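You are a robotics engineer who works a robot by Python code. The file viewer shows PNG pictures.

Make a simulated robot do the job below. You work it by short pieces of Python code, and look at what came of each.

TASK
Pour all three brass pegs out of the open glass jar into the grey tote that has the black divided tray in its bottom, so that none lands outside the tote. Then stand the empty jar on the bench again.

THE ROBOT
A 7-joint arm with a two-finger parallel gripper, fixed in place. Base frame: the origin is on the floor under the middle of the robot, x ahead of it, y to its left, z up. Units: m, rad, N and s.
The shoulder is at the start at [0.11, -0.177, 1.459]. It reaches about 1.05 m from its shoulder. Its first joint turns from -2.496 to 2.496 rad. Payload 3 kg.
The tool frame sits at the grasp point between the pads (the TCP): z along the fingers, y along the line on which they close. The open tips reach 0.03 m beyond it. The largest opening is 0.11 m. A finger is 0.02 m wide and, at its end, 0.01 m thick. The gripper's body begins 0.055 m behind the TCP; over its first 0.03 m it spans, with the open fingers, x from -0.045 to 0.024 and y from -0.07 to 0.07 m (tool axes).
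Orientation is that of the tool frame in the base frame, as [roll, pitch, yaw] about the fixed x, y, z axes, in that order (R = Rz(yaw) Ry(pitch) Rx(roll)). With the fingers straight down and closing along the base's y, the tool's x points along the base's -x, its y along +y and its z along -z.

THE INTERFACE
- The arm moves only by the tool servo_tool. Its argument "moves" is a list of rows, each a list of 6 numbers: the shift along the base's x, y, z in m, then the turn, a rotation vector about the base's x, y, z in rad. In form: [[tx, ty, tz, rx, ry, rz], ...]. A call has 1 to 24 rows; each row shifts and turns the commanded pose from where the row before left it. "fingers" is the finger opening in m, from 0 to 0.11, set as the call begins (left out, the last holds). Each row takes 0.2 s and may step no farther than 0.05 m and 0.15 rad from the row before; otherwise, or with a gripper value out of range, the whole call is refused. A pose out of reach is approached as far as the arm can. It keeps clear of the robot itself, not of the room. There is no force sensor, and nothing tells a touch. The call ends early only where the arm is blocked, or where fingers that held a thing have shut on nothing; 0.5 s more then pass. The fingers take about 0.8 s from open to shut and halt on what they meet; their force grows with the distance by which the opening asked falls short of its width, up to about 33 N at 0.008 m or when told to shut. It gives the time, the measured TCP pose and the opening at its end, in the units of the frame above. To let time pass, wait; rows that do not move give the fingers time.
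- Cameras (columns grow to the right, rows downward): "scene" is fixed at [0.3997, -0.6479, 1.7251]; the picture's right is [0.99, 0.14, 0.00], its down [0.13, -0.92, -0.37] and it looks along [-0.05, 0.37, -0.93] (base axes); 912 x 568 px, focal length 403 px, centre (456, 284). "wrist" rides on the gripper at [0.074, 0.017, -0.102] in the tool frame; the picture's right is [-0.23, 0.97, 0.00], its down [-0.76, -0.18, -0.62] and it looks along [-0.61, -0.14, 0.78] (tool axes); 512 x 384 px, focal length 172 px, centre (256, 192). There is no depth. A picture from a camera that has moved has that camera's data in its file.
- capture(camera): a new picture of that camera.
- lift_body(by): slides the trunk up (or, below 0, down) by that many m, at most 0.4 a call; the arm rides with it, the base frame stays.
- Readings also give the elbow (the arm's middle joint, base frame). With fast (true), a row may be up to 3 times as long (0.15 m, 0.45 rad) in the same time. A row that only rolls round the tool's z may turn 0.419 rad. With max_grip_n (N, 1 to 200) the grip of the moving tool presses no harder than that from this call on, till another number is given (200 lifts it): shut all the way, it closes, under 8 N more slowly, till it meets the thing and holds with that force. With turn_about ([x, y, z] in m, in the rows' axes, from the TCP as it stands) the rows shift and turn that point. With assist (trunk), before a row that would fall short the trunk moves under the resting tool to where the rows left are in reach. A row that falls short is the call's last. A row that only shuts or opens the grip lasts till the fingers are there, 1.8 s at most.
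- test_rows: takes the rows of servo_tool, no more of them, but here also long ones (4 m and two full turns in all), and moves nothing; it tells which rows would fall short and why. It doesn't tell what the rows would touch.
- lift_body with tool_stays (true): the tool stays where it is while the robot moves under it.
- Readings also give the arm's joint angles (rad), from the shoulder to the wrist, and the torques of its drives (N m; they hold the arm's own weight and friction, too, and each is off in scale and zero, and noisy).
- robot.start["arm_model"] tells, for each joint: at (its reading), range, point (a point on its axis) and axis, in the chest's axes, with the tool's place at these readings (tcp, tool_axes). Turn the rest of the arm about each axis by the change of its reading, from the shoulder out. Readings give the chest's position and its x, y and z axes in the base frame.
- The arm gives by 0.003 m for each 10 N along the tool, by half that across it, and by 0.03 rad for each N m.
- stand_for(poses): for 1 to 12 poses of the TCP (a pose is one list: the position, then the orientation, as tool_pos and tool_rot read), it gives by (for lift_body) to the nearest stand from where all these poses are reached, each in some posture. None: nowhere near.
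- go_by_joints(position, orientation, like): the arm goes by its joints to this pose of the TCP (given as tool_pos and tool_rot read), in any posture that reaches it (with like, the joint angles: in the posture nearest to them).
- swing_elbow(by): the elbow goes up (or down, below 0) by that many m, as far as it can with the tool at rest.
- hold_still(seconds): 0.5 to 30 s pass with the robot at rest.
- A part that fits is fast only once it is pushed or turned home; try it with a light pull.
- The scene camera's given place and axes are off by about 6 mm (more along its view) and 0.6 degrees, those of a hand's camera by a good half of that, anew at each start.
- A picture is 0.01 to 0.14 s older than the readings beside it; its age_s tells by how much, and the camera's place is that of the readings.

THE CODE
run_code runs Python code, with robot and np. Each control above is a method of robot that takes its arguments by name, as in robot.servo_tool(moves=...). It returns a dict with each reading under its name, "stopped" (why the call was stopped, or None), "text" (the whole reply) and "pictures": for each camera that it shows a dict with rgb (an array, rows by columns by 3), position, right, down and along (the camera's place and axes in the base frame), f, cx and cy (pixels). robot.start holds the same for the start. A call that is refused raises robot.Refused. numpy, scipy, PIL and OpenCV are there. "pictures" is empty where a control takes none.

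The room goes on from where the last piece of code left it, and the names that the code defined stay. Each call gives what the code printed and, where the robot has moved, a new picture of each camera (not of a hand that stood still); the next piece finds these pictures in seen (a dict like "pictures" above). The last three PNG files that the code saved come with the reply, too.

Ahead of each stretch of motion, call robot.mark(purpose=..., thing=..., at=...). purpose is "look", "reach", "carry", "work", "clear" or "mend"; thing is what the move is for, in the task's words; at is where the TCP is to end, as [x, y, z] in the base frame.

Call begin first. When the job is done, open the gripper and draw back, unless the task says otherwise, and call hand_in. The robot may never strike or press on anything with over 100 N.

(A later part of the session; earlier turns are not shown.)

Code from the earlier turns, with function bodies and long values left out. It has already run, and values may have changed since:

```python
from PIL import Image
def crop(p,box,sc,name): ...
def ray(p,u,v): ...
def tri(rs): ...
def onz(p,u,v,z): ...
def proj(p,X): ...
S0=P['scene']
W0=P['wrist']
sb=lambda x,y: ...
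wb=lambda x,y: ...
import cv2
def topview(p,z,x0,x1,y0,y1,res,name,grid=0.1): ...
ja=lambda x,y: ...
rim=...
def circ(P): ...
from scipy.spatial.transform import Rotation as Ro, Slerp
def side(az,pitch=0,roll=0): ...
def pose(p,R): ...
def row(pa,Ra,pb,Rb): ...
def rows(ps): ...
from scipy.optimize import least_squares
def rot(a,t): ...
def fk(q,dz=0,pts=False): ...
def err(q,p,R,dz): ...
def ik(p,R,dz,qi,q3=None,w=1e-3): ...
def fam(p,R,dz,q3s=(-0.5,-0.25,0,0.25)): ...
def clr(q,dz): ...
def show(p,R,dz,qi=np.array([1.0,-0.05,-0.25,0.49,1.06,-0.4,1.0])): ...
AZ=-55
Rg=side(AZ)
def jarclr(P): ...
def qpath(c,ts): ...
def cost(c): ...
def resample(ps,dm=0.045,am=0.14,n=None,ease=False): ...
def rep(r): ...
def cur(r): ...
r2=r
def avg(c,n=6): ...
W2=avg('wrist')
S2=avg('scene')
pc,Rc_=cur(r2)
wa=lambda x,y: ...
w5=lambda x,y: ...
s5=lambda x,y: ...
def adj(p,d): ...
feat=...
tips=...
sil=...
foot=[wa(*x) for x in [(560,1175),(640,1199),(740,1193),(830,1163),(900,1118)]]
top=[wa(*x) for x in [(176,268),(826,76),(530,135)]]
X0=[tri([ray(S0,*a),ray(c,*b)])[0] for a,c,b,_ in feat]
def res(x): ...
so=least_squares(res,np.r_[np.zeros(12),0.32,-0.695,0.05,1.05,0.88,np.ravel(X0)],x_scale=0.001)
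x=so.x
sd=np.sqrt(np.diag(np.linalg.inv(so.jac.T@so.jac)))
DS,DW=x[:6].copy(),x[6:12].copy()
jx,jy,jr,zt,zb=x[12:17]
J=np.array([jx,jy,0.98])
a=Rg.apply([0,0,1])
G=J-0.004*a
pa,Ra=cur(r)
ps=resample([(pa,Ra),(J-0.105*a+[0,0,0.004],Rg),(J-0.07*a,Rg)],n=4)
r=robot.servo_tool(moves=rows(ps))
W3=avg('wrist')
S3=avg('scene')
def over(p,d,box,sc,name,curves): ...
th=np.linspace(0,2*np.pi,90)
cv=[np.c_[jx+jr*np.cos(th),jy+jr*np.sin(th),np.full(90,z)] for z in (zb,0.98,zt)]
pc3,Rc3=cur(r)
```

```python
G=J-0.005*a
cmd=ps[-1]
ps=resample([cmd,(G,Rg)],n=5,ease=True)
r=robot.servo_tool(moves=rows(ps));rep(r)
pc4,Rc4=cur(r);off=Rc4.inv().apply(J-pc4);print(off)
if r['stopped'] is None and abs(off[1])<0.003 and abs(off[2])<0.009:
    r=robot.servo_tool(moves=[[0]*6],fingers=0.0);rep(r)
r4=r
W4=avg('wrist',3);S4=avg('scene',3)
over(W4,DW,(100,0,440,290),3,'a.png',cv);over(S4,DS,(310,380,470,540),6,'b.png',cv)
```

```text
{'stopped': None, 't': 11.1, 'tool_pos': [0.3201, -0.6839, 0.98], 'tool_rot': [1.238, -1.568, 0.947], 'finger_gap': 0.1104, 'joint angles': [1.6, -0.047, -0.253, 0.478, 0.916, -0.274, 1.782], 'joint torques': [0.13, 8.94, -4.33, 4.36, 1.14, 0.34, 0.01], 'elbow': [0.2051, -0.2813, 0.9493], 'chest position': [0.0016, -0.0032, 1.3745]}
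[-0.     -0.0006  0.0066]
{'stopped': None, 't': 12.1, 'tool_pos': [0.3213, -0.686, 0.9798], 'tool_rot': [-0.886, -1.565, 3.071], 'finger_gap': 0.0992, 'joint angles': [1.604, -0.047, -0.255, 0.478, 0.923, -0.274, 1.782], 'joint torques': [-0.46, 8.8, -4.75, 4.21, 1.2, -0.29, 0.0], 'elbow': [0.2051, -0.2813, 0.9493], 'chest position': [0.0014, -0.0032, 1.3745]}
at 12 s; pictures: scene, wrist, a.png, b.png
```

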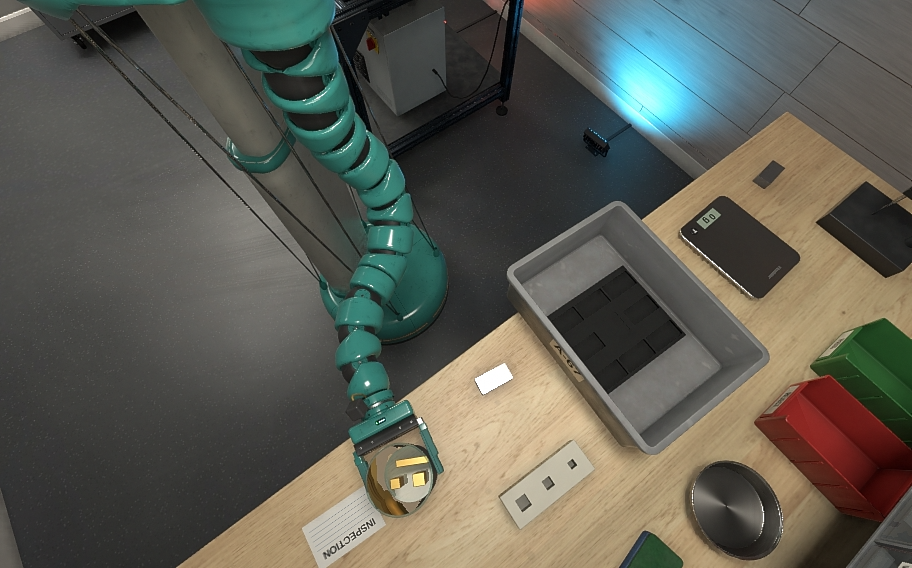

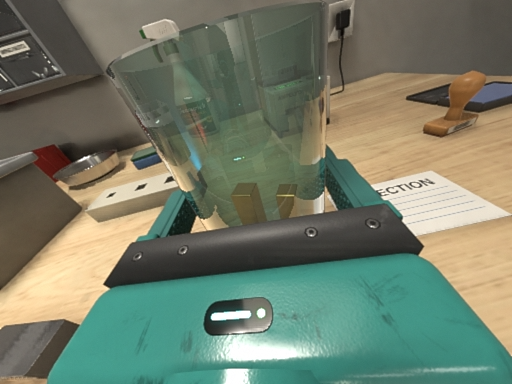

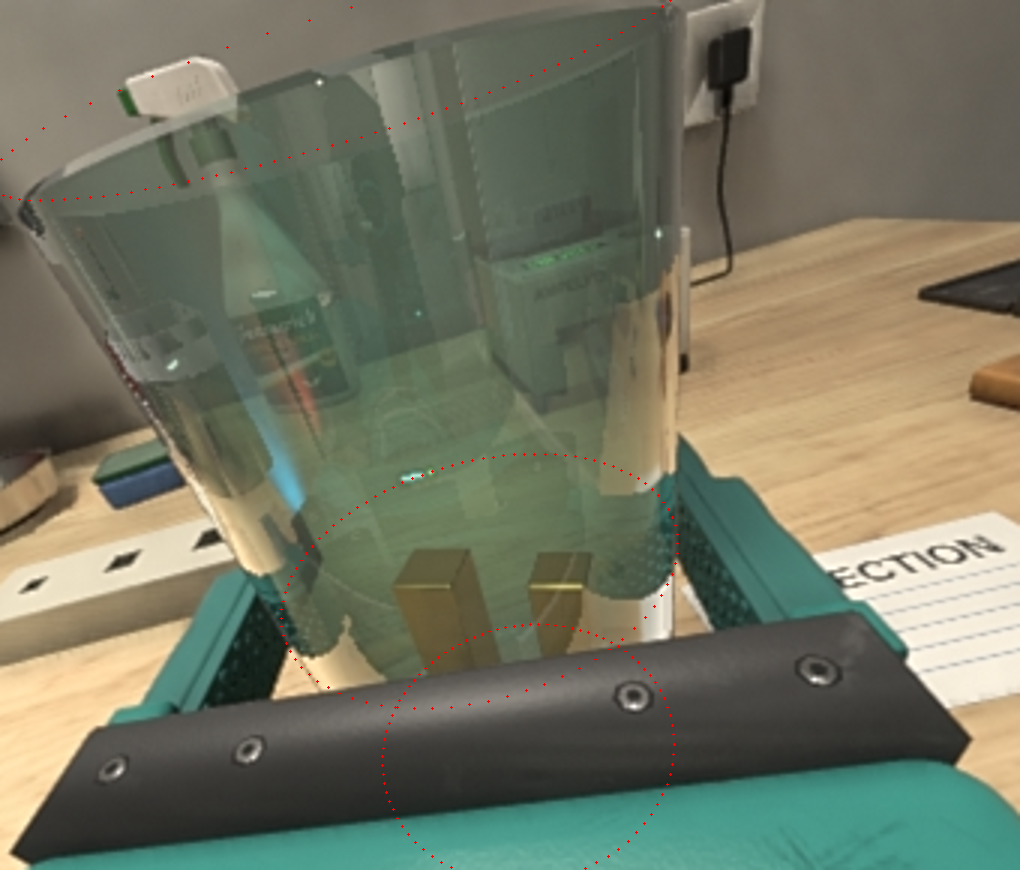

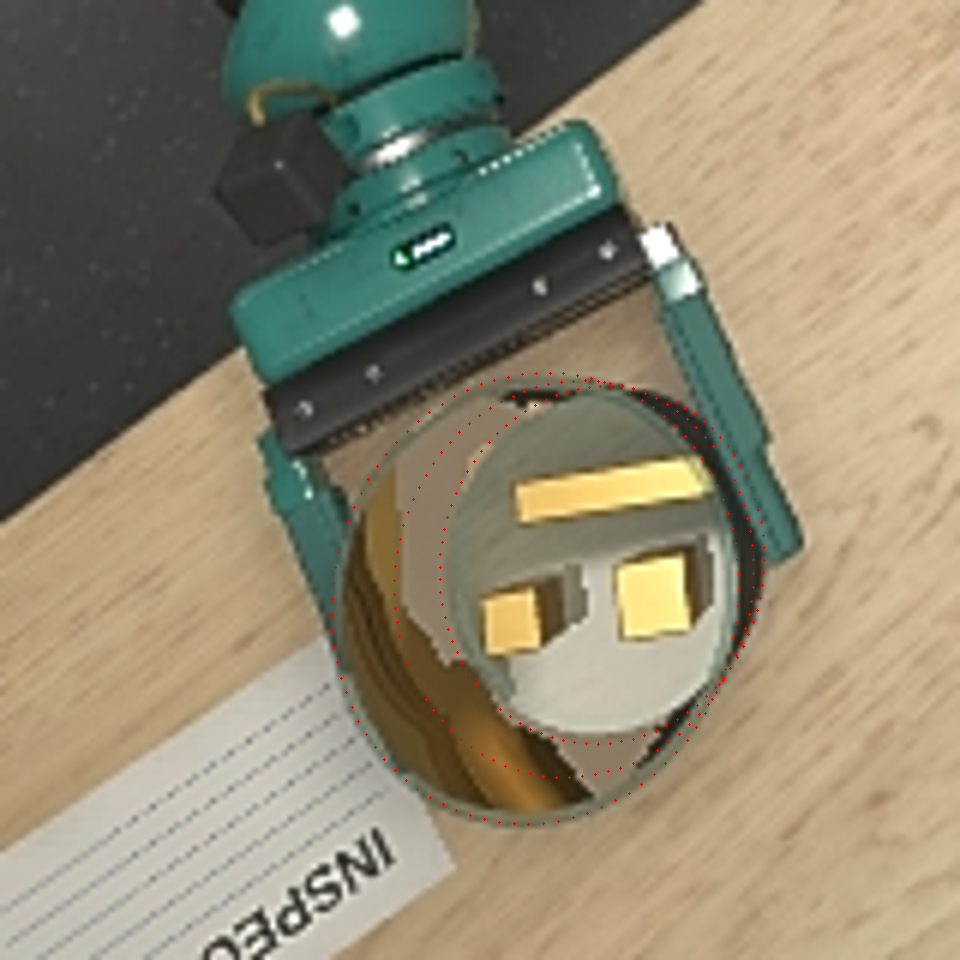

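```python
Sc=adj(S0,DS);W0c=adj(W0,DW)
for n,a_,b in [('rim corner',(447,80),(545,295)),('rim far left',(562,950),(42,475))]:
    print(n,tri([ray(Sc,*sb(*a_)),ray(W0c,*wb(*b))]))
print(tri([ray(Sc,*sb(565,960)),ray(adj(W2,DW),278/3,405/3)]))
TC=np.array([onz(Sc,*sb(x,y),1.025)[:2] for x,y in [(52,322),(449,62),(990,622),(567,972)]]);print(TC,TC.mean(0),np.linalg.norm(TC-np.roll(TC,1,0),axis=1))
RIM=np.array([np.r_[TC[i]+(TC[(i+1)%4]-TC[i])*t,z] for i in range(4) for t in np.linspace(0,1,40) for z in (1.025,0.975,0.925)])
robot.mark(purpose='carry',thing='open glass jar',at=[float(G[0]),float(G[1]),1.09])
r=robot.lift_body(by=0.11);rep(r)
```

```text
rim corner (array([ 0.6672, -0.1278,  1.017 ]), [0.0025, 0.0025])
rim far left (array([ 0.709 , -0.5982,  1.0208]), [0.001, 0.001])
(array([ 0.7091, -0.6021,  1.0208]), [0.0001, 0.0001])
[[ 0.4486 -0.32  ]
 [ 0.6628 -0.121 ]
 [ 0.923  -0.4168]
 [ 0.7079 -0.6075]] [ 0.6856 -0.3663] [0.3871 0.2924 0.394  0.2874]
{'stopped': None, 't': 14.0, 'tool_pos': [0.3225, -0.6863, 1.0897], 'tool_rot': [-1.755, -1.567, -2.343], 'finger_gap': 0.0992, 'joint angles': [1.595, -0.047, -0.25, 0.48, 0.918, -0.272, 1.799], 'joint torques': [-0.47, 21.74, -7.71, 14.95, 2.31, 1.33, -0.03], 'elbow': [0.2055, -0.2762, 1.0591], 'chest position': [0.0017, -0.0033, 1.4829]}
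at 14 s; pictures: scene, wrist
```

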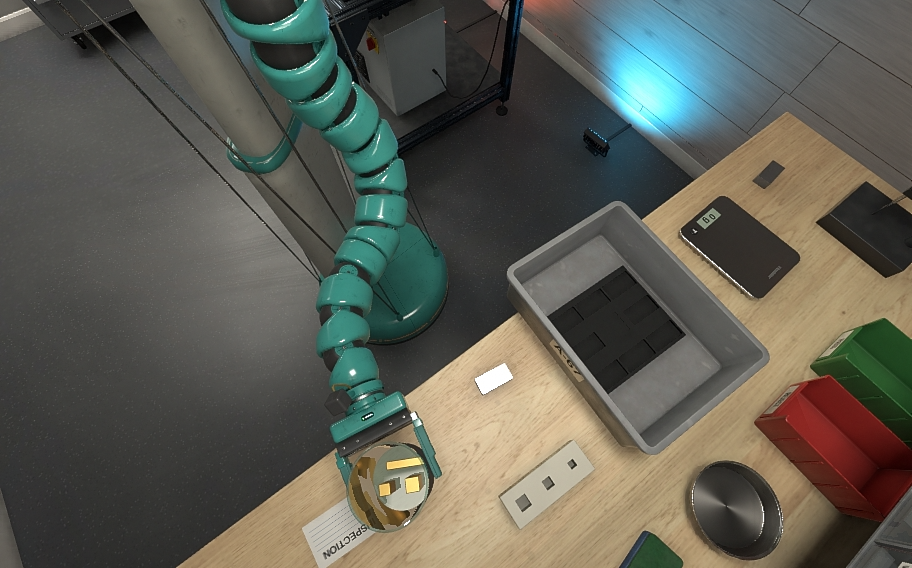

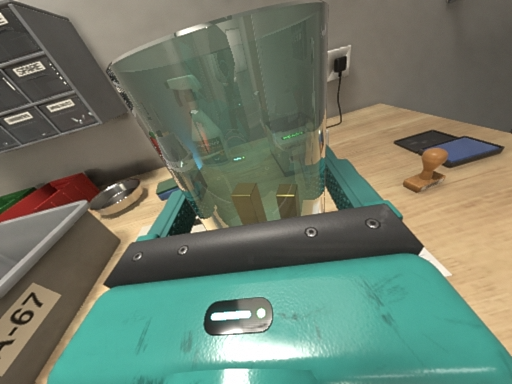

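```python
TCc=TC.mean(0);eL=(TC[2]+TC[3]-TC[0]-TC[1]);eL/=np.linalg.norm(eL);eS=np.array([-eL[1],eL[0]]);print(eL,eS)
def rect(hl,hs,z):
    C=[TCc+i*hl*eL+j*hs*eS for i,j in[(-1,-1),(-1,1),(1,1),(1,-1)]]
    return [np.r_[C[i]+(C[(i+1)%4]-C[i])*t,z] for i in range(4) for t in np.linspace(0,1,60)]
RIM=np.array(rect(0.2,0.15,1.022)+rect(0.183,0.133,1.022)+rect(0.183,0.133,0.99)+rect(0.18,0.13,0.96))
def clear_all(p,R,q,dz=0.11):
    T=R.inv().apply(RIM-p)
    box=lambda lo,hi:np.linalg.norm(np.maximum(0,np.maximum(np.array(lo)-T,T-np.array(hi))),axis=1).min()
    jar=np.hypot(np.maximum(0,np.hypot(T[:,1],T[:,2]-0.005)-0.05),np.maximum(0,abs(T[:,0])-0.081)).min()
    L=fk(q,dz,True)[2][:-1];L=np.concatenate([L,(L[1:]+L[:-1])/2])
    return np.array([jar,box([-.045,-.07,-.115],[.03,.07,-.055]),box([-.01,-.068,-.055],[.01,.068,.03]),np.linalg.norm(T-[.08,.017,-.11],axis=1).min()-0.035,np.linalg.norm(L[:,None]-RIM[None],axis=2).min()-0.045])
LIP=np.array([0.08,-0.05,0.005])
def sim(ps,q,dz=0.11,every=1):
    for i,(p,R) in enumerate(ps):
        q,e=ik(p,R,dz,q,q[2],1e-3);lip=p+R.apply(LIP)
        if i%every==0 or i==len(ps)-1: print(i,p.round(3),'tilt %3.0f'%np.degrees(np.arccos(np.clip(R.apply([1,0,0])[2],-1,1))),'lip',np.array([(lip[:2]-TCc)@eL,(lip[:2]-TCc)@eS,lip[2]]).round(3),q.round(2),round(e,3),clear_all(p,R,q,dz).round(3))
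    return q
qn=np.array(r['joint angles'])
def pourpose(az,pitch,roll,l,s_,z):
    R=side(az,pitch,-roll);return np.r_[TCc+l*eL+s_*eS,z],R
for az in (-15,-25,-35):
    print(az)
    pp=[pourpose(az,0,0,0.04,-0.085,1.145),pourpose(az,6,45,0.04,-0.08,1.135),pourpose(az,15,90,0.04,-0.075,1.105),pourpose(az,16,105,0.04,-0.068,1.085),pourpose(az,16,120,0.038,-0.06,1.08),pourpose(az,16,135,0.035,-0.05,1.085)]
    sim(pp,np.array([0.9,0.06,-0.25,0.4,0.8,-0.25,1.9]))
```

```text
[ 0.6651 -0.7468] [0.7468 0.6651]
-15
0 [ 0.649 -0.453  1.145] tilt   0 lip [ 0.017 -0.04   1.225] [ 0.83  0.01 -0.25  0.47  0.7  -0.26  2.04] 0.0 [0.042 0.078 0.113 0.168 0.078]
1 [ 0.652 -0.449  1.135] tilt  45 lip [-0.004  0.001  1.156] [ 0.79  0.02 -0.25  0.49  0.51 -0.29  1.41] 0.0 [0.031 0.043 0.084 0.161 0.082]
2 [ 0.656 -0.446  1.105] tilt  90 lip [-0.011 -0.013  1.055] [ 0.77  0.03 -0.25  0.49  0.32 -0.32  0.77] 0.0 [0.032 0.03  0.033 0.11  0.073]
3 [ 0.661 -0.441  1.085] tilt 104 lip [-0.007 -0.022  1.017] [ 0.77  0.03 -0.25  0.47  0.32 -0.31  0.49] 0.0 [0.029 0.016 0.017 0.081 0.055]
4 [ 0.666 -0.435  1.08 ] tilt 119 lip [-0.001 -0.033  0.999] [ 0.75  0.03 -0.25  0.47  0.31 -0.3   0.23] 0.0 [0.041 0.012 0.017 0.064 0.05 ]
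5 [ 0.672 -0.426  1.085] tilt 133 lip [ 0.006 -0.044  0.995] [ 0.72  0.03 -0.25  0.47  0.27 -0.29  0.01] 0.0 [0.056 0.018 0.028 0.056 0.056]
-25
0 [ 0.649 -0.453  1.145] tilt   0 lip [ 0.025 -0.037  1.225] [ 0.69  0.01 -0.25  0.48  0.43 -0.18  2.26] 0.0 [0.042 0.078 0.113 0.168 0.073]
1 [ 0.652 -0.449  1.135] tilt  45 lip [0.01  0.007 1.156] [ 0.66  0.02 -0.25  0.49  0.21 -0.21  1.67] 0.0 [0.033 0.049 0.092 0.165 0.082]
2 [ 0.656 -0.446  1.105] tilt  90 lip [ 0.001 -0.005  1.055] [ 0.64  0.02 -0.25  0.49  0.03 -0.26  1.03] 0.0 [0.032 0.03  0.038 0.122 0.073]
3 [ 0.661 -0.441  1.085] tilt 104 lip [ 0.001 -0.015  1.017] [ 0.65  0.02 -0.25  0.48  0.02 -0.25  0.77] 0.0 [0.028 0.018 0.021 0.094 0.056]
4 [ 0.666 -0.435  1.08 ] tilt 119 lip [ 0.004 -0.027  0.999] [ 0.63  0.03 -0.25  0.47 -0.   -0.24  0.53] 0.0 [0.038 0.02  0.021 0.073 0.053]
5 [ 0.672 -0.426  1.085] tilt 133 lip [ 0.008 -0.039  0.995] [ 0.6   0.03 -0.25  0.47 -0.05 -0.24  0.31] 0.0 [0.055 0.025 0.031 0.062 0.06 ]
-35
0 [ 0.649 -0.453  1.145] tilt   0 lip [ 0.033 -0.035  1.225] [ 0.57  0.02 -0.25  0.47 -0.18 -0.11  2.81] 0.0 [0.042 0.078 0.113 0.168 0.071]
1 [ 0.652 -0.449  1.135] tilt  45 lip [0.026 0.011 1.156] [ 0.54  0.02 -0.25  0.48 -0.3  -0.17  2.13] 0.0 [0.034 0.061 0.101 0.171 0.084]
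2 [ 0.656 -0.446  1.105] tilt  90 lip [0.014 0.001 1.055] [ 0.53  0.03 -0.25  0.48 -0.38 -0.23  1.42] 0.0 [0.032 0.03  0.045 0.131 0.076]
3 [ 0.661 -0.441  1.085] tilt 104 lip [ 0.011 -0.009  1.017] [ 0.53  0.03 -0.25  0.47 -0.41 -0.21  1.19] 0.0 [0.027 0.021 0.028 0.099 0.061]
4 [ 0.666 -0.435  1.08 ] tilt 119 lip [ 0.01  -0.021  0.999] [ 0.52  0.03 -0.25  0.46 -0.45 -0.21  0.97] 0.0 [0.037 0.025 0.026 0.078 0.059]
5 [ 0.672 -0.426  1.085] tilt 133 lip [ 0.01  -0.034  0.995] [ 0.49  0.04 -0.25  0.46 -0.5  -0.21  0.75] 0.0 [0.053 0.035 0.036 0.066 0.068]
at 14 s; pictures: none, as the robot has not moved
```

```python
az=-22
pp=[pourpose(az,0,0,0.04,-0.075,1.148),pourpose(az,6,45,0.04,-0.072,1.138),pourpose(az,15,90,0.04,-0.068,1.108),pourpose(az,17,105,0.04,-0.06,1.09),pourpose(az,17,120,0.038,-0.053,1.085),pourpose(az,17,135,0.035,-0.045,1.085)]
pa,Ra=cur(r);pe=pp[0][0]
carry=[]
for t in np.linspace(0,1,13):
    p=pa+(pe-pa)*t;p[2]=pa[2]+(pe[2]-pa[2])*np.sin(min(1,t/0.6)*np.pi/2);p[:2]+=0.015*np.sin(np.pi*t)*eL
    carry.append((p,side(AZ+(az-AZ)*t)))
carry[0]=(pa,Ra)
sim(carry+pp[1:],qn)
tx=robot.test_rows(moves=rows(carry+pp[1:]))['text'];print(tx)
if tx.startswith('every'):
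    robot.mark(purpose='carry',thing='open glass jar',at=[float(v) for v in pe])
    r=robot.servo_tool(moves=rows(resample(carry,n=16,ease=True)));rep(r)
```

```text
0 [ 0.322 -0.686  1.09 ] tilt   0 lip [ 0.008 -0.435  1.17 ] [ 1.6  -0.04 -0.25  0.47  0.92 -0.27  1.78] 0.0 [0.284 0.252 0.267 0.335 0.196]
1 [ 0.353 -0.669  1.102] tilt   0 lip [ 0.013 -0.4    1.182] [ 1.5  -0.05 -0.25  0.49  0.87 -0.26  1.85] 0.0 [0.25  0.225 0.239 0.313 0.191]
2 [ 0.383 -0.652  1.114] tilt   0 lip [ 0.018 -0.366  1.194] [ 1.4  -0.05 -0.25  0.5   0.81 -0.26  1.92] 0.0 [0.216 0.199 0.213 0.294 0.185]
3 [ 0.413 -0.634  1.125] tilt   0 lip [ 0.022 -0.332  1.205] [ 1.3  -0.05 -0.25  0.51  0.75 -0.25  1.99] 0.0 [0.183 0.173 0.188 0.276 0.178]
4 [ 0.442 -0.616  1.134] tilt   0 lip [ 0.026 -0.297  1.214] [ 1.21 -0.04 -0.25  0.52  0.69 -0.25  2.04] 0.0 [0.151 0.148 0.164 0.259 0.168]
5 [ 0.471 -0.597  1.141] tilt   0 lip [ 0.028 -0.263  1.221] [ 1.13 -0.04 -0.25  0.52  0.64 -0.25  2.09] 0.0 [0.119 0.125 0.143 0.243 0.159]
6 [ 0.499 -0.577  1.146] tilt   0 lip [ 0.03  -0.229  1.226] [ 1.05 -0.03 -0.25  0.52  0.6  -0.24  2.13] 0.0 [0.09  0.105 0.128 0.227 0.148]
7 [ 0.527 -0.557  1.148] tilt   0 lip [ 0.031 -0.196  1.228] [ 0.99 -0.03 -0.25  0.52  0.57 -0.23  2.15] 0.0 [0.063 0.09  0.118 0.212 0.132]
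8 [ 0.554 -0.536  1.148] tilt   0 lip [ 0.03  -0.162  1.228] [ 0.92 -0.02 -0.25  0.52  0.55 -0.23  2.17] 0.0 [0.046 0.081 0.116 0.197 0.114]
9 [ 0.58  -0.514  1.148] tilt   0 lip [ 0.029 -0.128  1.228] [ 0.86 -0.02 -0.25  0.51  0.53 -0.22  2.18] 0.0 [0.045 0.081 0.116 0.185 0.098]
10 [ 0.606 -0.492  1.148] tilt   0 lip [ 0.027 -0.095  1.228] [ 0.8  -0.01 -0.25  0.5   0.51 -0.21  2.19] 0.0 [0.045 0.081 0.116 0.177 0.087]
11 [ 0.631 -0.469  1.148] tilt   0 lip [ 0.025 -0.061  1.228] [ 0.75  0.   -0.25  0.49  0.5  -0.2   2.2 ] 0.0 [0.045 0.081 0.116 0.172 0.081]
12 [ 0.656 -0.446  1.148] tilt   0 lip [ 0.022 -0.028  1.228] [ 0.71  0.01 -0.25  0.48  0.49 -0.19  2.21] 0.0 [0.046 0.081 0.116 0.171 0.074]
13 [ 0.658 -0.444  1.138] tilt  45 lip [0.006 0.014 1.159] [ 0.68  0.02 -0.25  0.49  0.28 -0.23  1.6 ] 0.0 [0.039 0.052 0.098 0.168 0.085]
14 [ 0.661 -0.441  1.108] tilt  90 lip [-0.003  0.     1.058] [ 0.66  0.03 -0.25  0.49  0.1  -0.28  0.96] 0.0 [0.035 0.033 0.043 0.125 0.076]
15 [ 0.667 -0.436  1.09 ] tilt 104 lip [-0.002 -0.009  1.023] [ 0.65  0.03 -0.25  0.48  0.06 -0.27  0.73] 0.0 [0.035 0.026 0.029 0.098 0.063]
16 [ 0.671 -0.43   1.085] tilt 119 lip [ 0.001 -0.022  1.004] [ 0.64  0.03 -0.25  0.47  0.05 -0.26  0.48] 0.0 [0.047 0.027 0.029 0.076 0.06 ]
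17 [ 0.675 -0.422  1.085] tilt 133 lip [ 0.006 -0.036  0.996] [ 0.62  0.03 -0.25  0.47  0.02 -0.26  0.24] 0.0 [0.059 0.027 0.034 0.062 0.062]
every row is in reach
{'stopped': None, 't': 18.3, 'tool_pos': [0.6556, -0.4454, 1.1494], 'tool_rot': [0.391, -1.567, 2.367], 'finger_gap': 0.0992, 'joint angles': [0.866, -0.014, -0.466, 0.471, 0.473, -0.248, 1.778], 'joint torques': [-0.27, 24.44, -9.41, 10.93, 2.12, 1.38, 0.01], 'elbow': [0.3261, -0.1723, 1.1206], 'chest position': [0.004, -0.0033, 1.4835]}
at 18 s; pictures: scene, wrist
```

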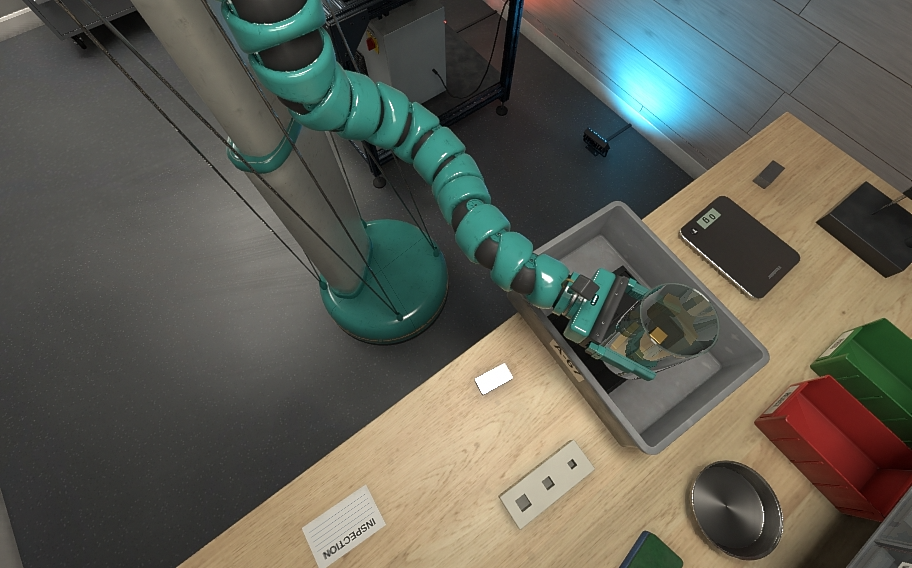

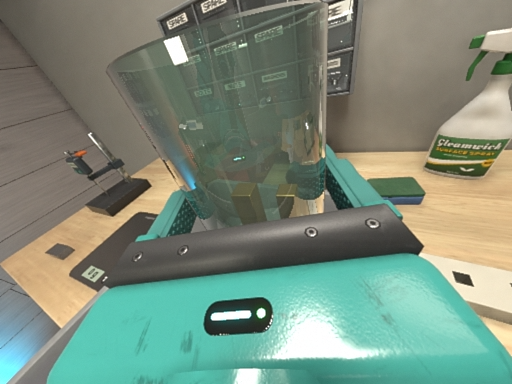

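```python
from scipy.interpolate import PchipInterpolator as PI
KT=np.array([[0,0,0.04,-0.075,1.148],[45,6,0.04,-0.072,1.138],[90,15,0.04,-0.068,1.108],[105,17,0.04,-0.06,1.09],[120,17,0.038,-0.053,1.085],[135,17,0.035,-0.045,1.085],[160,17,0.03,-0.03,1.088]])
fI=PI(KT[:,0],KT[:,1:])
def pr(ang):
    pt,l,s_,z=fI(ang);return pourpose(az,pt,ang,l,s_,z)
angs=[0,5,13,21,29,37,45,53,61,69,77,84,90,95,99,103,106,109,112,115,118,121,124,127,130]
ps=[pr(x) for x in angs]
sim(ps,np.array(r['joint angles']),every=4)
tx=robot.test_rows(moves=rows(ps))['text'];print(tx)
if tx.startswith('every'):
    robot.mark(purpose='work',thing='pour the brass pegs from the jar into the grey tote',at=[float(v) for v in ps[-1][0]])
    r=robot.servo_tool(moves=rows(ps));rep(r)
    S5=avg('scene',2);W5=avg('wrist',2)
    crop(S5,(490,180,790,470),3.5,'b.png');crop(W5,(0,0,512,384),2.5,'a.png')
```

```text
0 [ 0.656 -0.446  1.148] tilt   0 lip [ 0.022 -0.028  1.228] [ 0.89 -0.01 -0.47  0.46  0.49 -0.24  1.76] 0.0 [0.046 0.081 0.116 0.171 0.08 ]
4 [ 0.658 -0.445  1.143] tilt  29 lip [0.01  0.004 1.188] [ 0.85 -0.01 -0.47  0.47  0.35 -0.25  1.38] 0.0 [0.048 0.069 0.115 0.174 0.084]
8 [ 0.659 -0.443  1.13 ] tilt  61 lip [0.002 0.015 1.125] [ 0.82  0.   -0.47  0.48  0.17 -0.27  0.96] 0.0 [0.03  0.042 0.077 0.158 0.084]
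12 [ 0.661 -0.441  1.108] tilt  90 lip [-0.003  0.     1.058] [ 0.82  0.01 -0.47  0.48  0.03 -0.28  0.56] 0.0 [0.035 0.033 0.043 0.125 0.076]
16 [ 0.668 -0.436  1.089] tilt 105 lip [-0.002 -0.01   1.021] [ 0.83  0.01 -0.47  0.46 -0.01 -0.27  0.3 ] 0.0 [0.036 0.026 0.029 0.096 0.063]
20 [ 0.671 -0.431  1.085] tilt 117 lip [ 0.    -0.02   1.006] [ 0.83  0.01 -0.47  0.46 -0.01 -0.27  0.09] 0.0 [0.045 0.027 0.028 0.078 0.06 ]
24 [ 0.674 -0.425  1.085] tilt 128 lip [ 0.004 -0.031  0.998] [ 0.81  0.01 -0.47  0.46 -0.02 -0.26 -0.1 ] 0.0 [0.055 0.026 0.032 0.066 0.061]
every row is in reach
{'stopped': None, 't': 23.6, 'tool_pos': [0.6722, -0.4236, 1.0862], 'tool_rot': [1.953, 0.662, 1.434], 'finger_gap': 0.0992, 'joint angles': [0.278, 0.031, 0.22, 0.482, 0.108, -0.253, 1.229], 'joint torques': [-0.49, 20.27, 3.3, 10.74, -0.32, 3.2, -0.02], 'elbow': [0.2593, -0.306, 1.0881], 'chest position': [0.0018, -0.0043, 1.4841]}
at 24 s; pictures: scene, wrist, b.png, a.png
```

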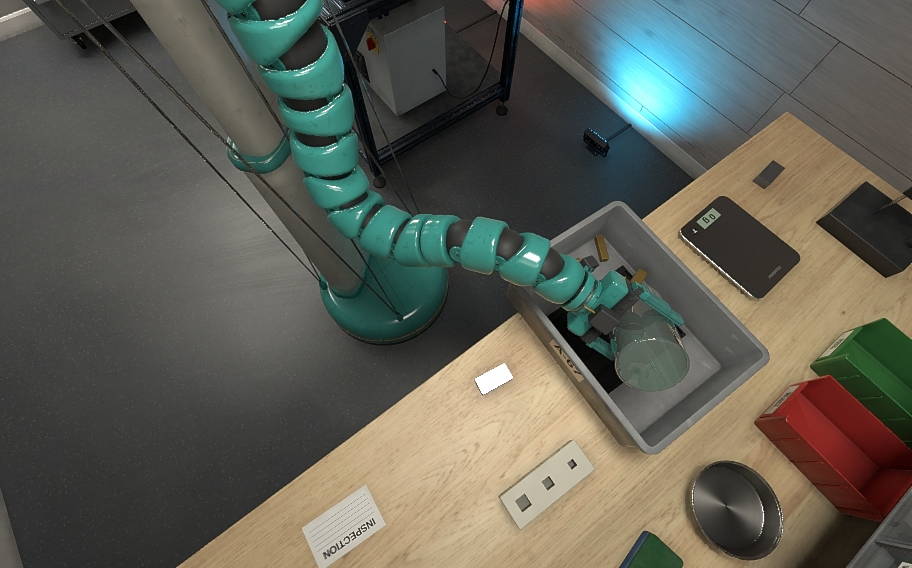

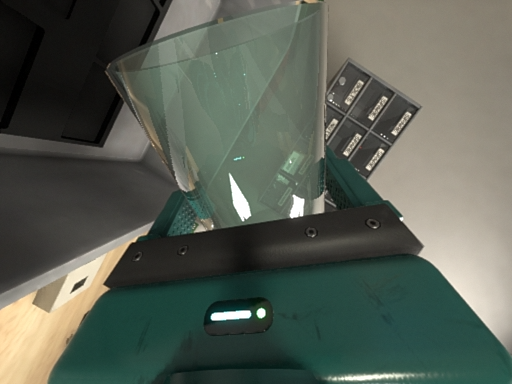

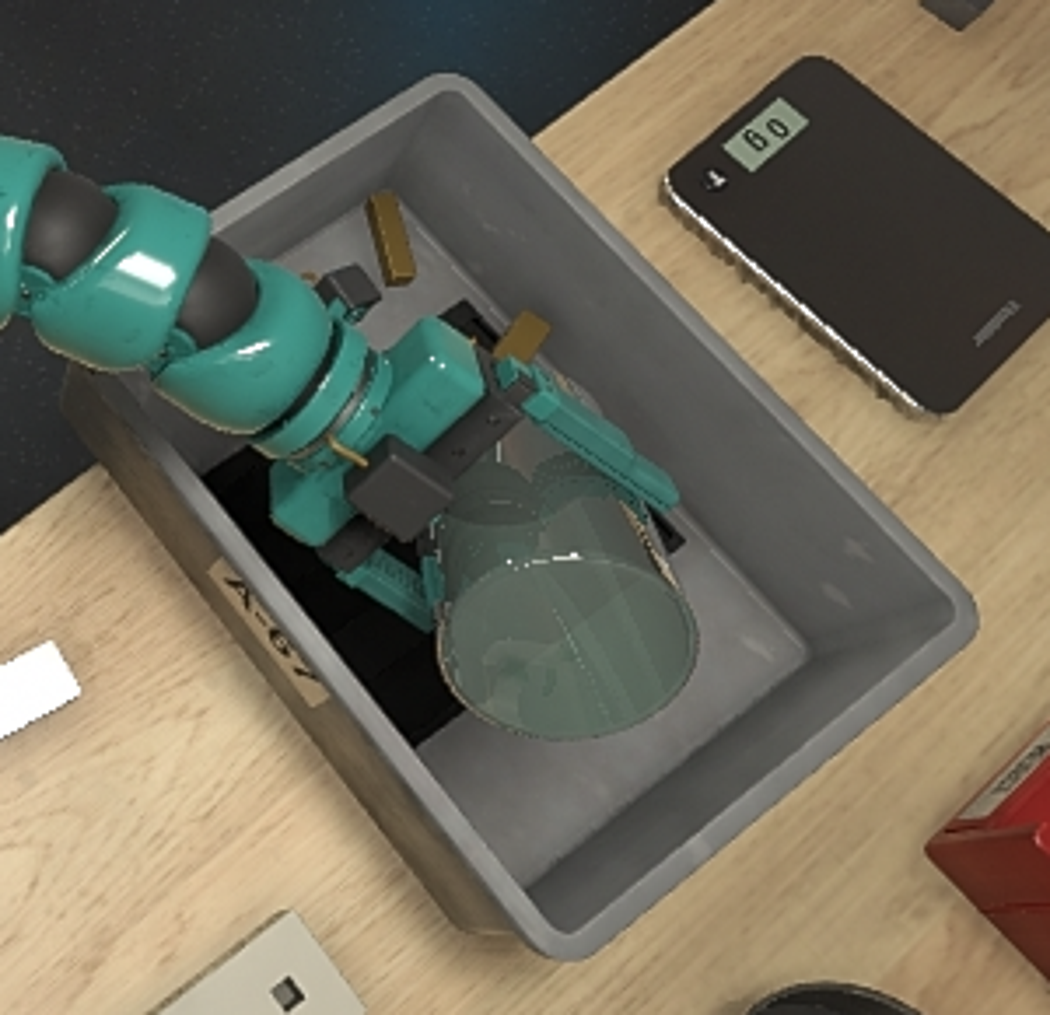

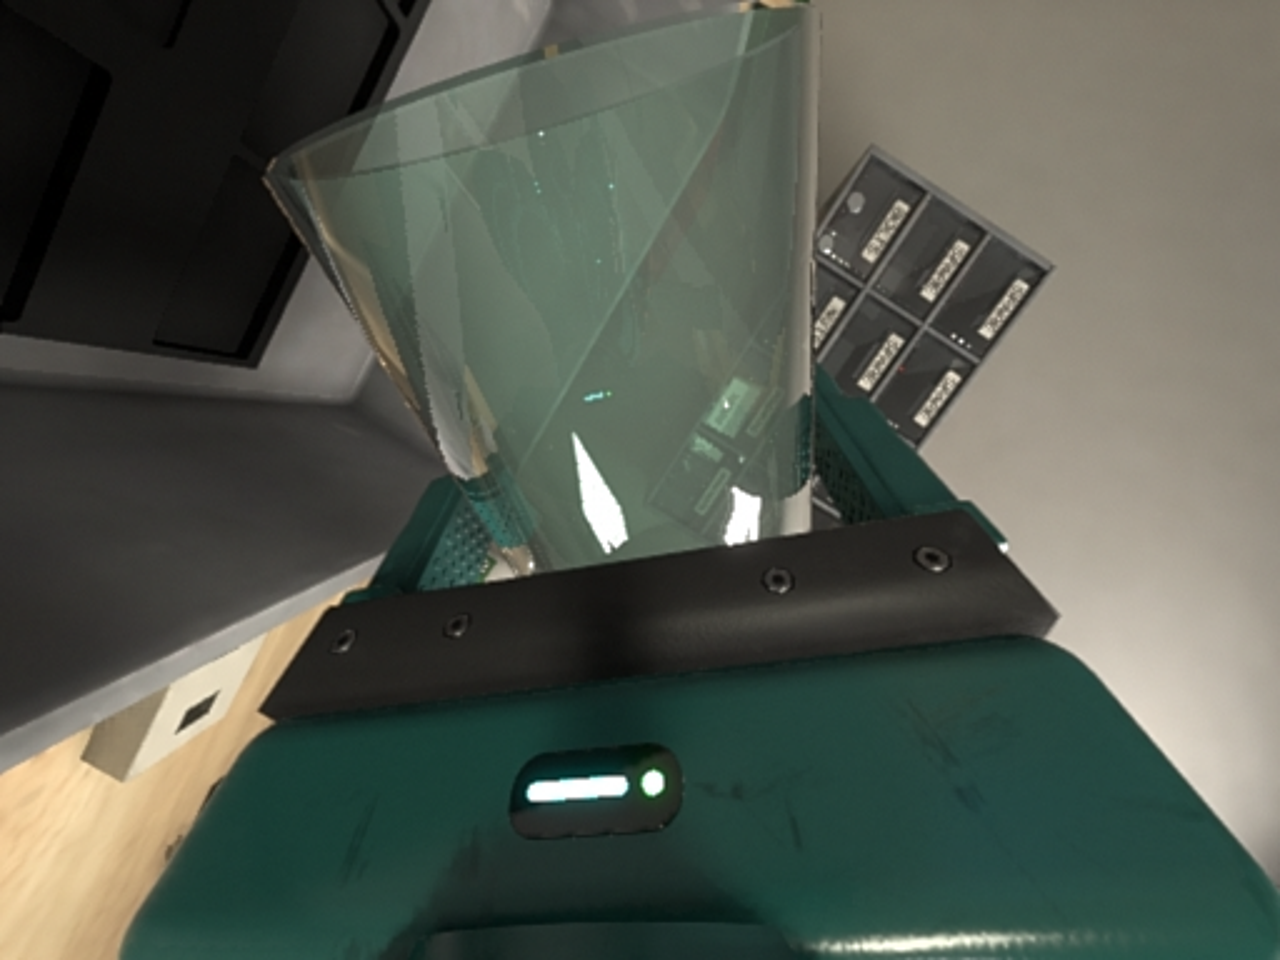

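```python
back=[pr(x) for x in (130,120,105,90,75)]
back=[(p+[0,0,d],R) for (p,R),d in zip(back,(0,0.006,0.018,0.02,0.024))]
pb=back[-1][0];ph=G+[0,0,0.03]
for t in np.linspace(0,1,13)[1:]:
    u=0.5-0.5*np.cos(np.pi*t);u=0.7*u+0.3*t
    p=pb+(ph-pb)*u;p[2]=PI([0,0.15,0.45,0.6,0.8,1],[pb[2],1.155,1.153,1.135,1.08,ph[2]])(t)
    k=max(0,1-t/0.75)
    back.append((p,side(az+(AZ-az)*u,float(fI(75)[0])*k,-75*k)))
sim(back,np.array(r['joint angles']))
tx=robot.test_rows(moves=rows(back+[(G,Rg),(G-0.13*a,Rg)]))['text'];print(tx)
bk=resample(back,dm=0.04,am=0.14);print(len(bk))
```

```text
0 [ 0.674 -0.425  1.085] tilt 128 lip [ 0.004 -0.031  0.998] [ 0.27  0.03  0.22  0.47  0.1  -0.24  1.23] 0.0 [0.055 0.026 0.032 0.066 0.061]
1 [ 0.671 -0.43   1.091] tilt 119 lip [ 0.001 -0.022  1.01 ] [ 0.29  0.03  0.22  0.48  0.13 -0.25  1.38] 0.0 [0.052 0.032 0.034 0.08  0.066]
2 [ 0.667 -0.436  1.108] tilt 104 lip [-0.002 -0.009  1.041] [ 0.33  0.04  0.22  0.49  0.17 -0.27  1.61] 0.0 [0.052 0.043 0.044 0.111 0.081]
3 [ 0.661 -0.441  1.128] tilt  90 lip [-0.003  0.     1.078] [ 0.37  0.04  0.22  0.51  0.19 -0.27  1.85] 0.0 [0.055 0.053 0.059 0.142 0.096]
4 [ 0.66  -0.443  1.145] tilt  75 lip [-0.001  0.011  1.117] [ 0.38  0.04  0.22  0.51  0.18 -0.26  2.12] 0.0 [0.053 0.058 0.079 0.166 0.106]
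5 [ 0.647 -0.452  1.152] tilt  67 lip [0.001 0.    1.137] [ 0.41  0.03  0.22  0.52  0.17 -0.26  2.28] 0.0 [0.052 0.06  0.083 0.173 0.111]
6 [ 0.627 -0.466  1.155] tilt  59 lip [ 0.003 -0.021  1.154] [ 0.46  0.02  0.22  0.53  0.16 -0.25  2.43] 0.0 [0.047 0.06  0.082 0.175 0.11 ]
7 [ 0.6   -0.486  1.155] tilt  50 lip [ 0.006 -0.053  1.167] [ 0.53  0.    0.22  0.54  0.15 -0.24  2.59] 0.0 [0.047 0.059 0.077 0.177 0.112]
8 [ 0.567 -0.509  1.154] tilt  42 lip [ 0.009 -0.095  1.18 ] [ 0.61 -0.01  0.22  0.55  0.15 -0.22  2.73] 0.0 [0.062 0.067 0.077 0.182 0.12 ]
9 [ 0.53  -0.536  1.153] tilt  34 lip [ 0.011 -0.144  1.192] [ 0.71 -0.03  0.22  0.56  0.17 -0.21  2.85] 0.0 [0.087 0.086 0.086 0.195 0.136]
10 [ 0.491 -0.564  1.15 ] tilt  25 lip [ 0.013 -0.197  1.201] [ 0.81 -0.04  0.22  0.56  0.21 -0.19  2.96] 0.0 [0.118 0.112 0.11  0.215 0.158]
11 [ 0.452 -0.592  1.138] tilt  17 lip [ 0.013 -0.253  1.2  ] [ 0.92 -0.04  0.22  0.54  0.31 -0.15  3.  ] 0.004 [0.15  0.138 0.139 0.235 0.182]
12 [ 0.415 -0.618  1.12 ] tilt   8 lip [ 0.012 -0.309  1.192] [ 1.   -0.05  0.22  0.52  0.45 -0.11  3.  ] 0.006 [0.182 0.166 0.172 0.258 0.207]
13 [ 0.382 -0.642  1.096] tilt   0 lip [ 0.009 -0.36   1.176] [ 1.03 -0.05  0.22  0.49  0.58 -0.07  3.  ] 0.004 [0.21  0.191 0.202 0.281 0.226]
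14 [ 0.354 -0.661  1.069] tilt   0 lip [ 0.008 -0.394  1.149] [ 1.05 -0.04  0.22  0.46  0.75 -0.03  2.83] 0.0 [0.244 0.217 0.226 0.295 0.239]
15 [ 0.334 -0.676  1.041] tilt   0 lip [ 0.007 -0.419  1.121] [ 1.05 -0.04  0.22  0.42  2.15 -0.02  1.42] 0.0 [0.269 0.238 0.246 0.305 0.253]
16 [ 0.322 -0.685  1.01 ] tilt   0 lip [ 0.007 -0.435  1.09 ] [ 1.03 -0.03  0.22  0.38  2.86 -0.05  0.71] 0.004 [0.284 0.251 0.26  0.31  0.266]
every row is in reach
22
at 24 s; pictures: scene, wrist
```

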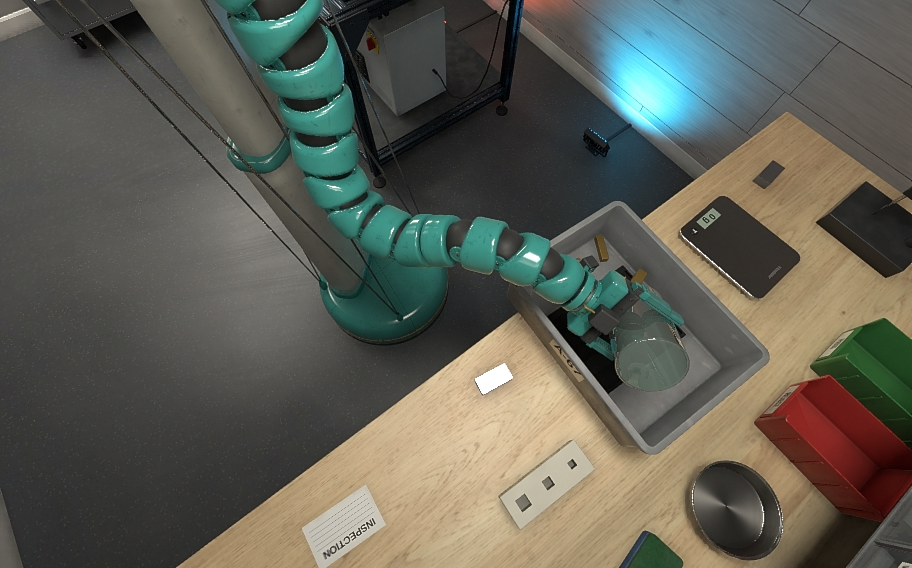

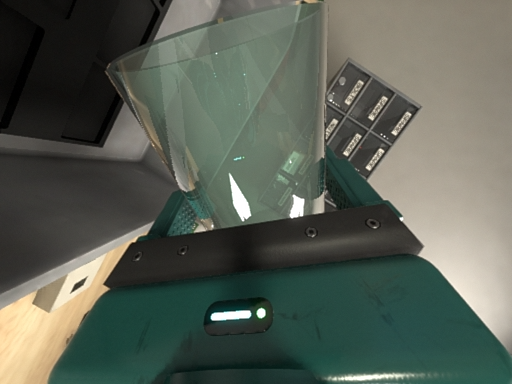

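```python
bk=resample(back,dm=0.04,am=0.14,n=23)
bk=bk[:-1]+[(bk[-2][0]*0.35+bk[-1][0]*0.65,Rg),bk[-1]]
robot.mark(purpose='carry',thing='empty jar',at=[float(v) for v in G])
r=robot.servo_tool(moves=rows(bk));rep(r)
S6=avg('scene',3);W6=avg('wrist',3)
crop(S6,(490,180,790,470),3.5,'b.png');crop(S6,(310,380,470,550),5,'c.png')
Image.fromarray(np.hstack([W4['rgb'][:260,90:400],W6['rgb'][:260,90:400]])).resize((1550,650),Image.BICUBIC).save('a.png')
p6,R6=cur(r);print(p6-G,(R6*Rg.inv()).as_rotvec(),(cur(r4)[1]*Rg.inv()).as_rotvec())
```

```text
{'stopped': None, 't': 29.3, 'tool_pos': [0.3195, -0.6833, 1.0112], 'tool_rot': [1.404, -1.566, 0.784], 'finger_gap': 0.0992, 'joint angles': [1.716, -0.042, -0.223, 0.398, 1.243, -0.258, 1.405], 'joint torques': [0.21, 13.96, -7.21, 9.49, 1.66, -0.47, -0.03], 'elbow': [0.1948, -0.274, 1.034], 'chest position': [0.0008, -0.004, 1.4834]}
[-0.002   0.0016  0.0312] [-0.0034  0.0034  0.0063] [-0.0004 -0.0058  0.0033]
at 29 s; pictures: scene, wrist, b.png, c.png, a.png
```

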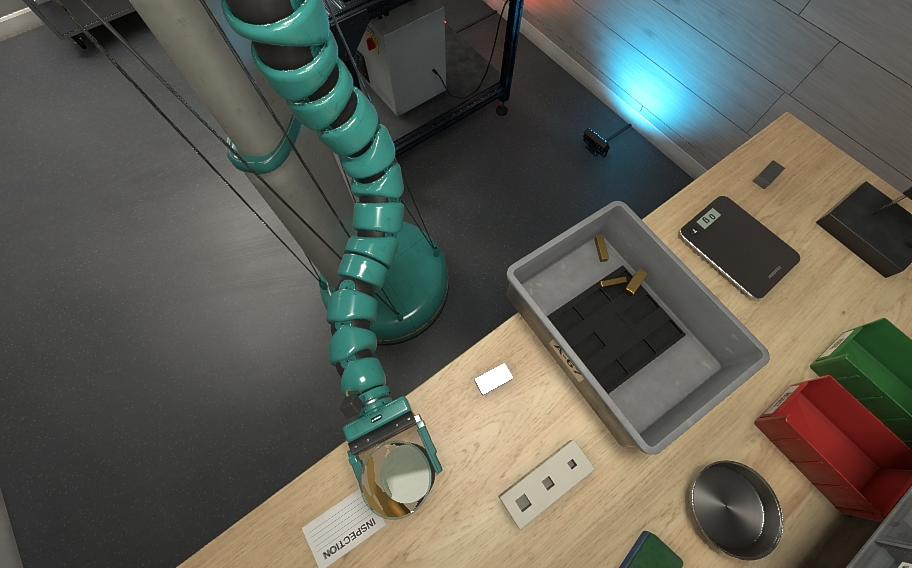

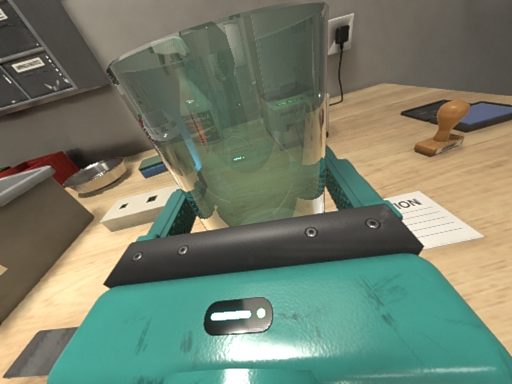

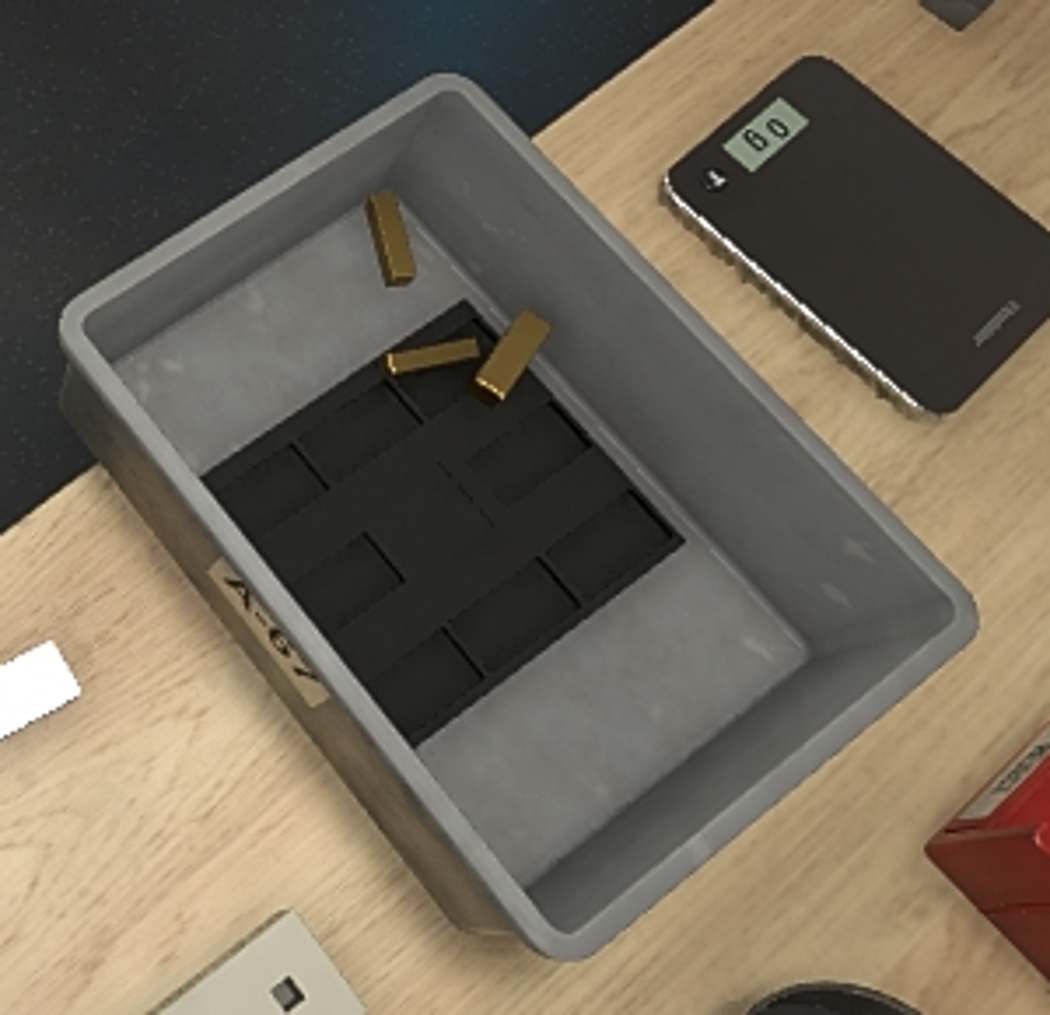

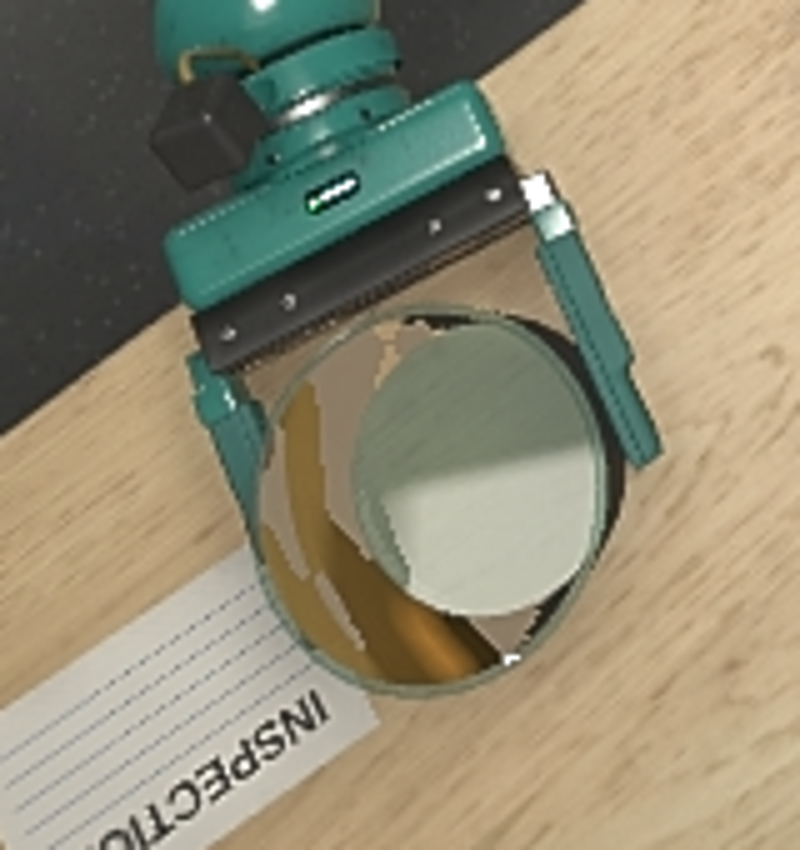

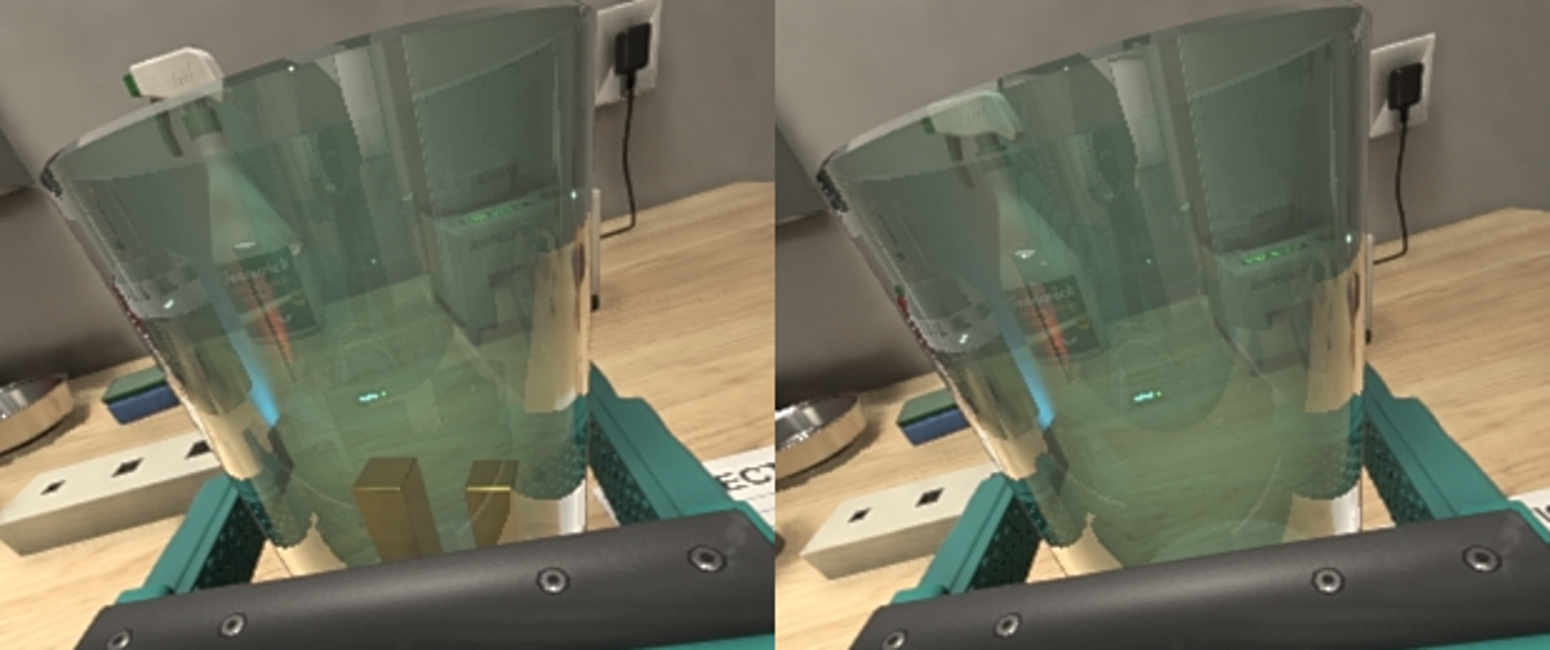

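```python
r=robot.servo_tool(moves=[[0,0,-d,0,0,0] for d in (0.009,0.009,0.007,0.004,0.002)]);rep(r)
p7,R7=cur(r);print(p7-G,(R7*Rg.inv()).as_rotvec())
```

```text
{'stopped': None, 't': 30.8, 'tool_pos': [0.3202, -0.6839, 0.9798], 'tool_rot': [1.496, -1.569, 0.684], 'finger_gap': 0.0992, 'joint angles': [1.78, -0.037, -0.225, 0.358, 1.356, -0.262, 1.229], 'joint torques': [0.89, 13.95, -7.97, 9.19, 1.7, -0.97, -0.07], 'elbow': [0.1981, -0.2799, 1.027], 'chest position': [0.0008, -0.004, 1.4834]}
[-0.0013  0.001  -0.0002] [-0.0011  0.0014 -0.0017]
at 31 s; pictures: scene, wrist
```

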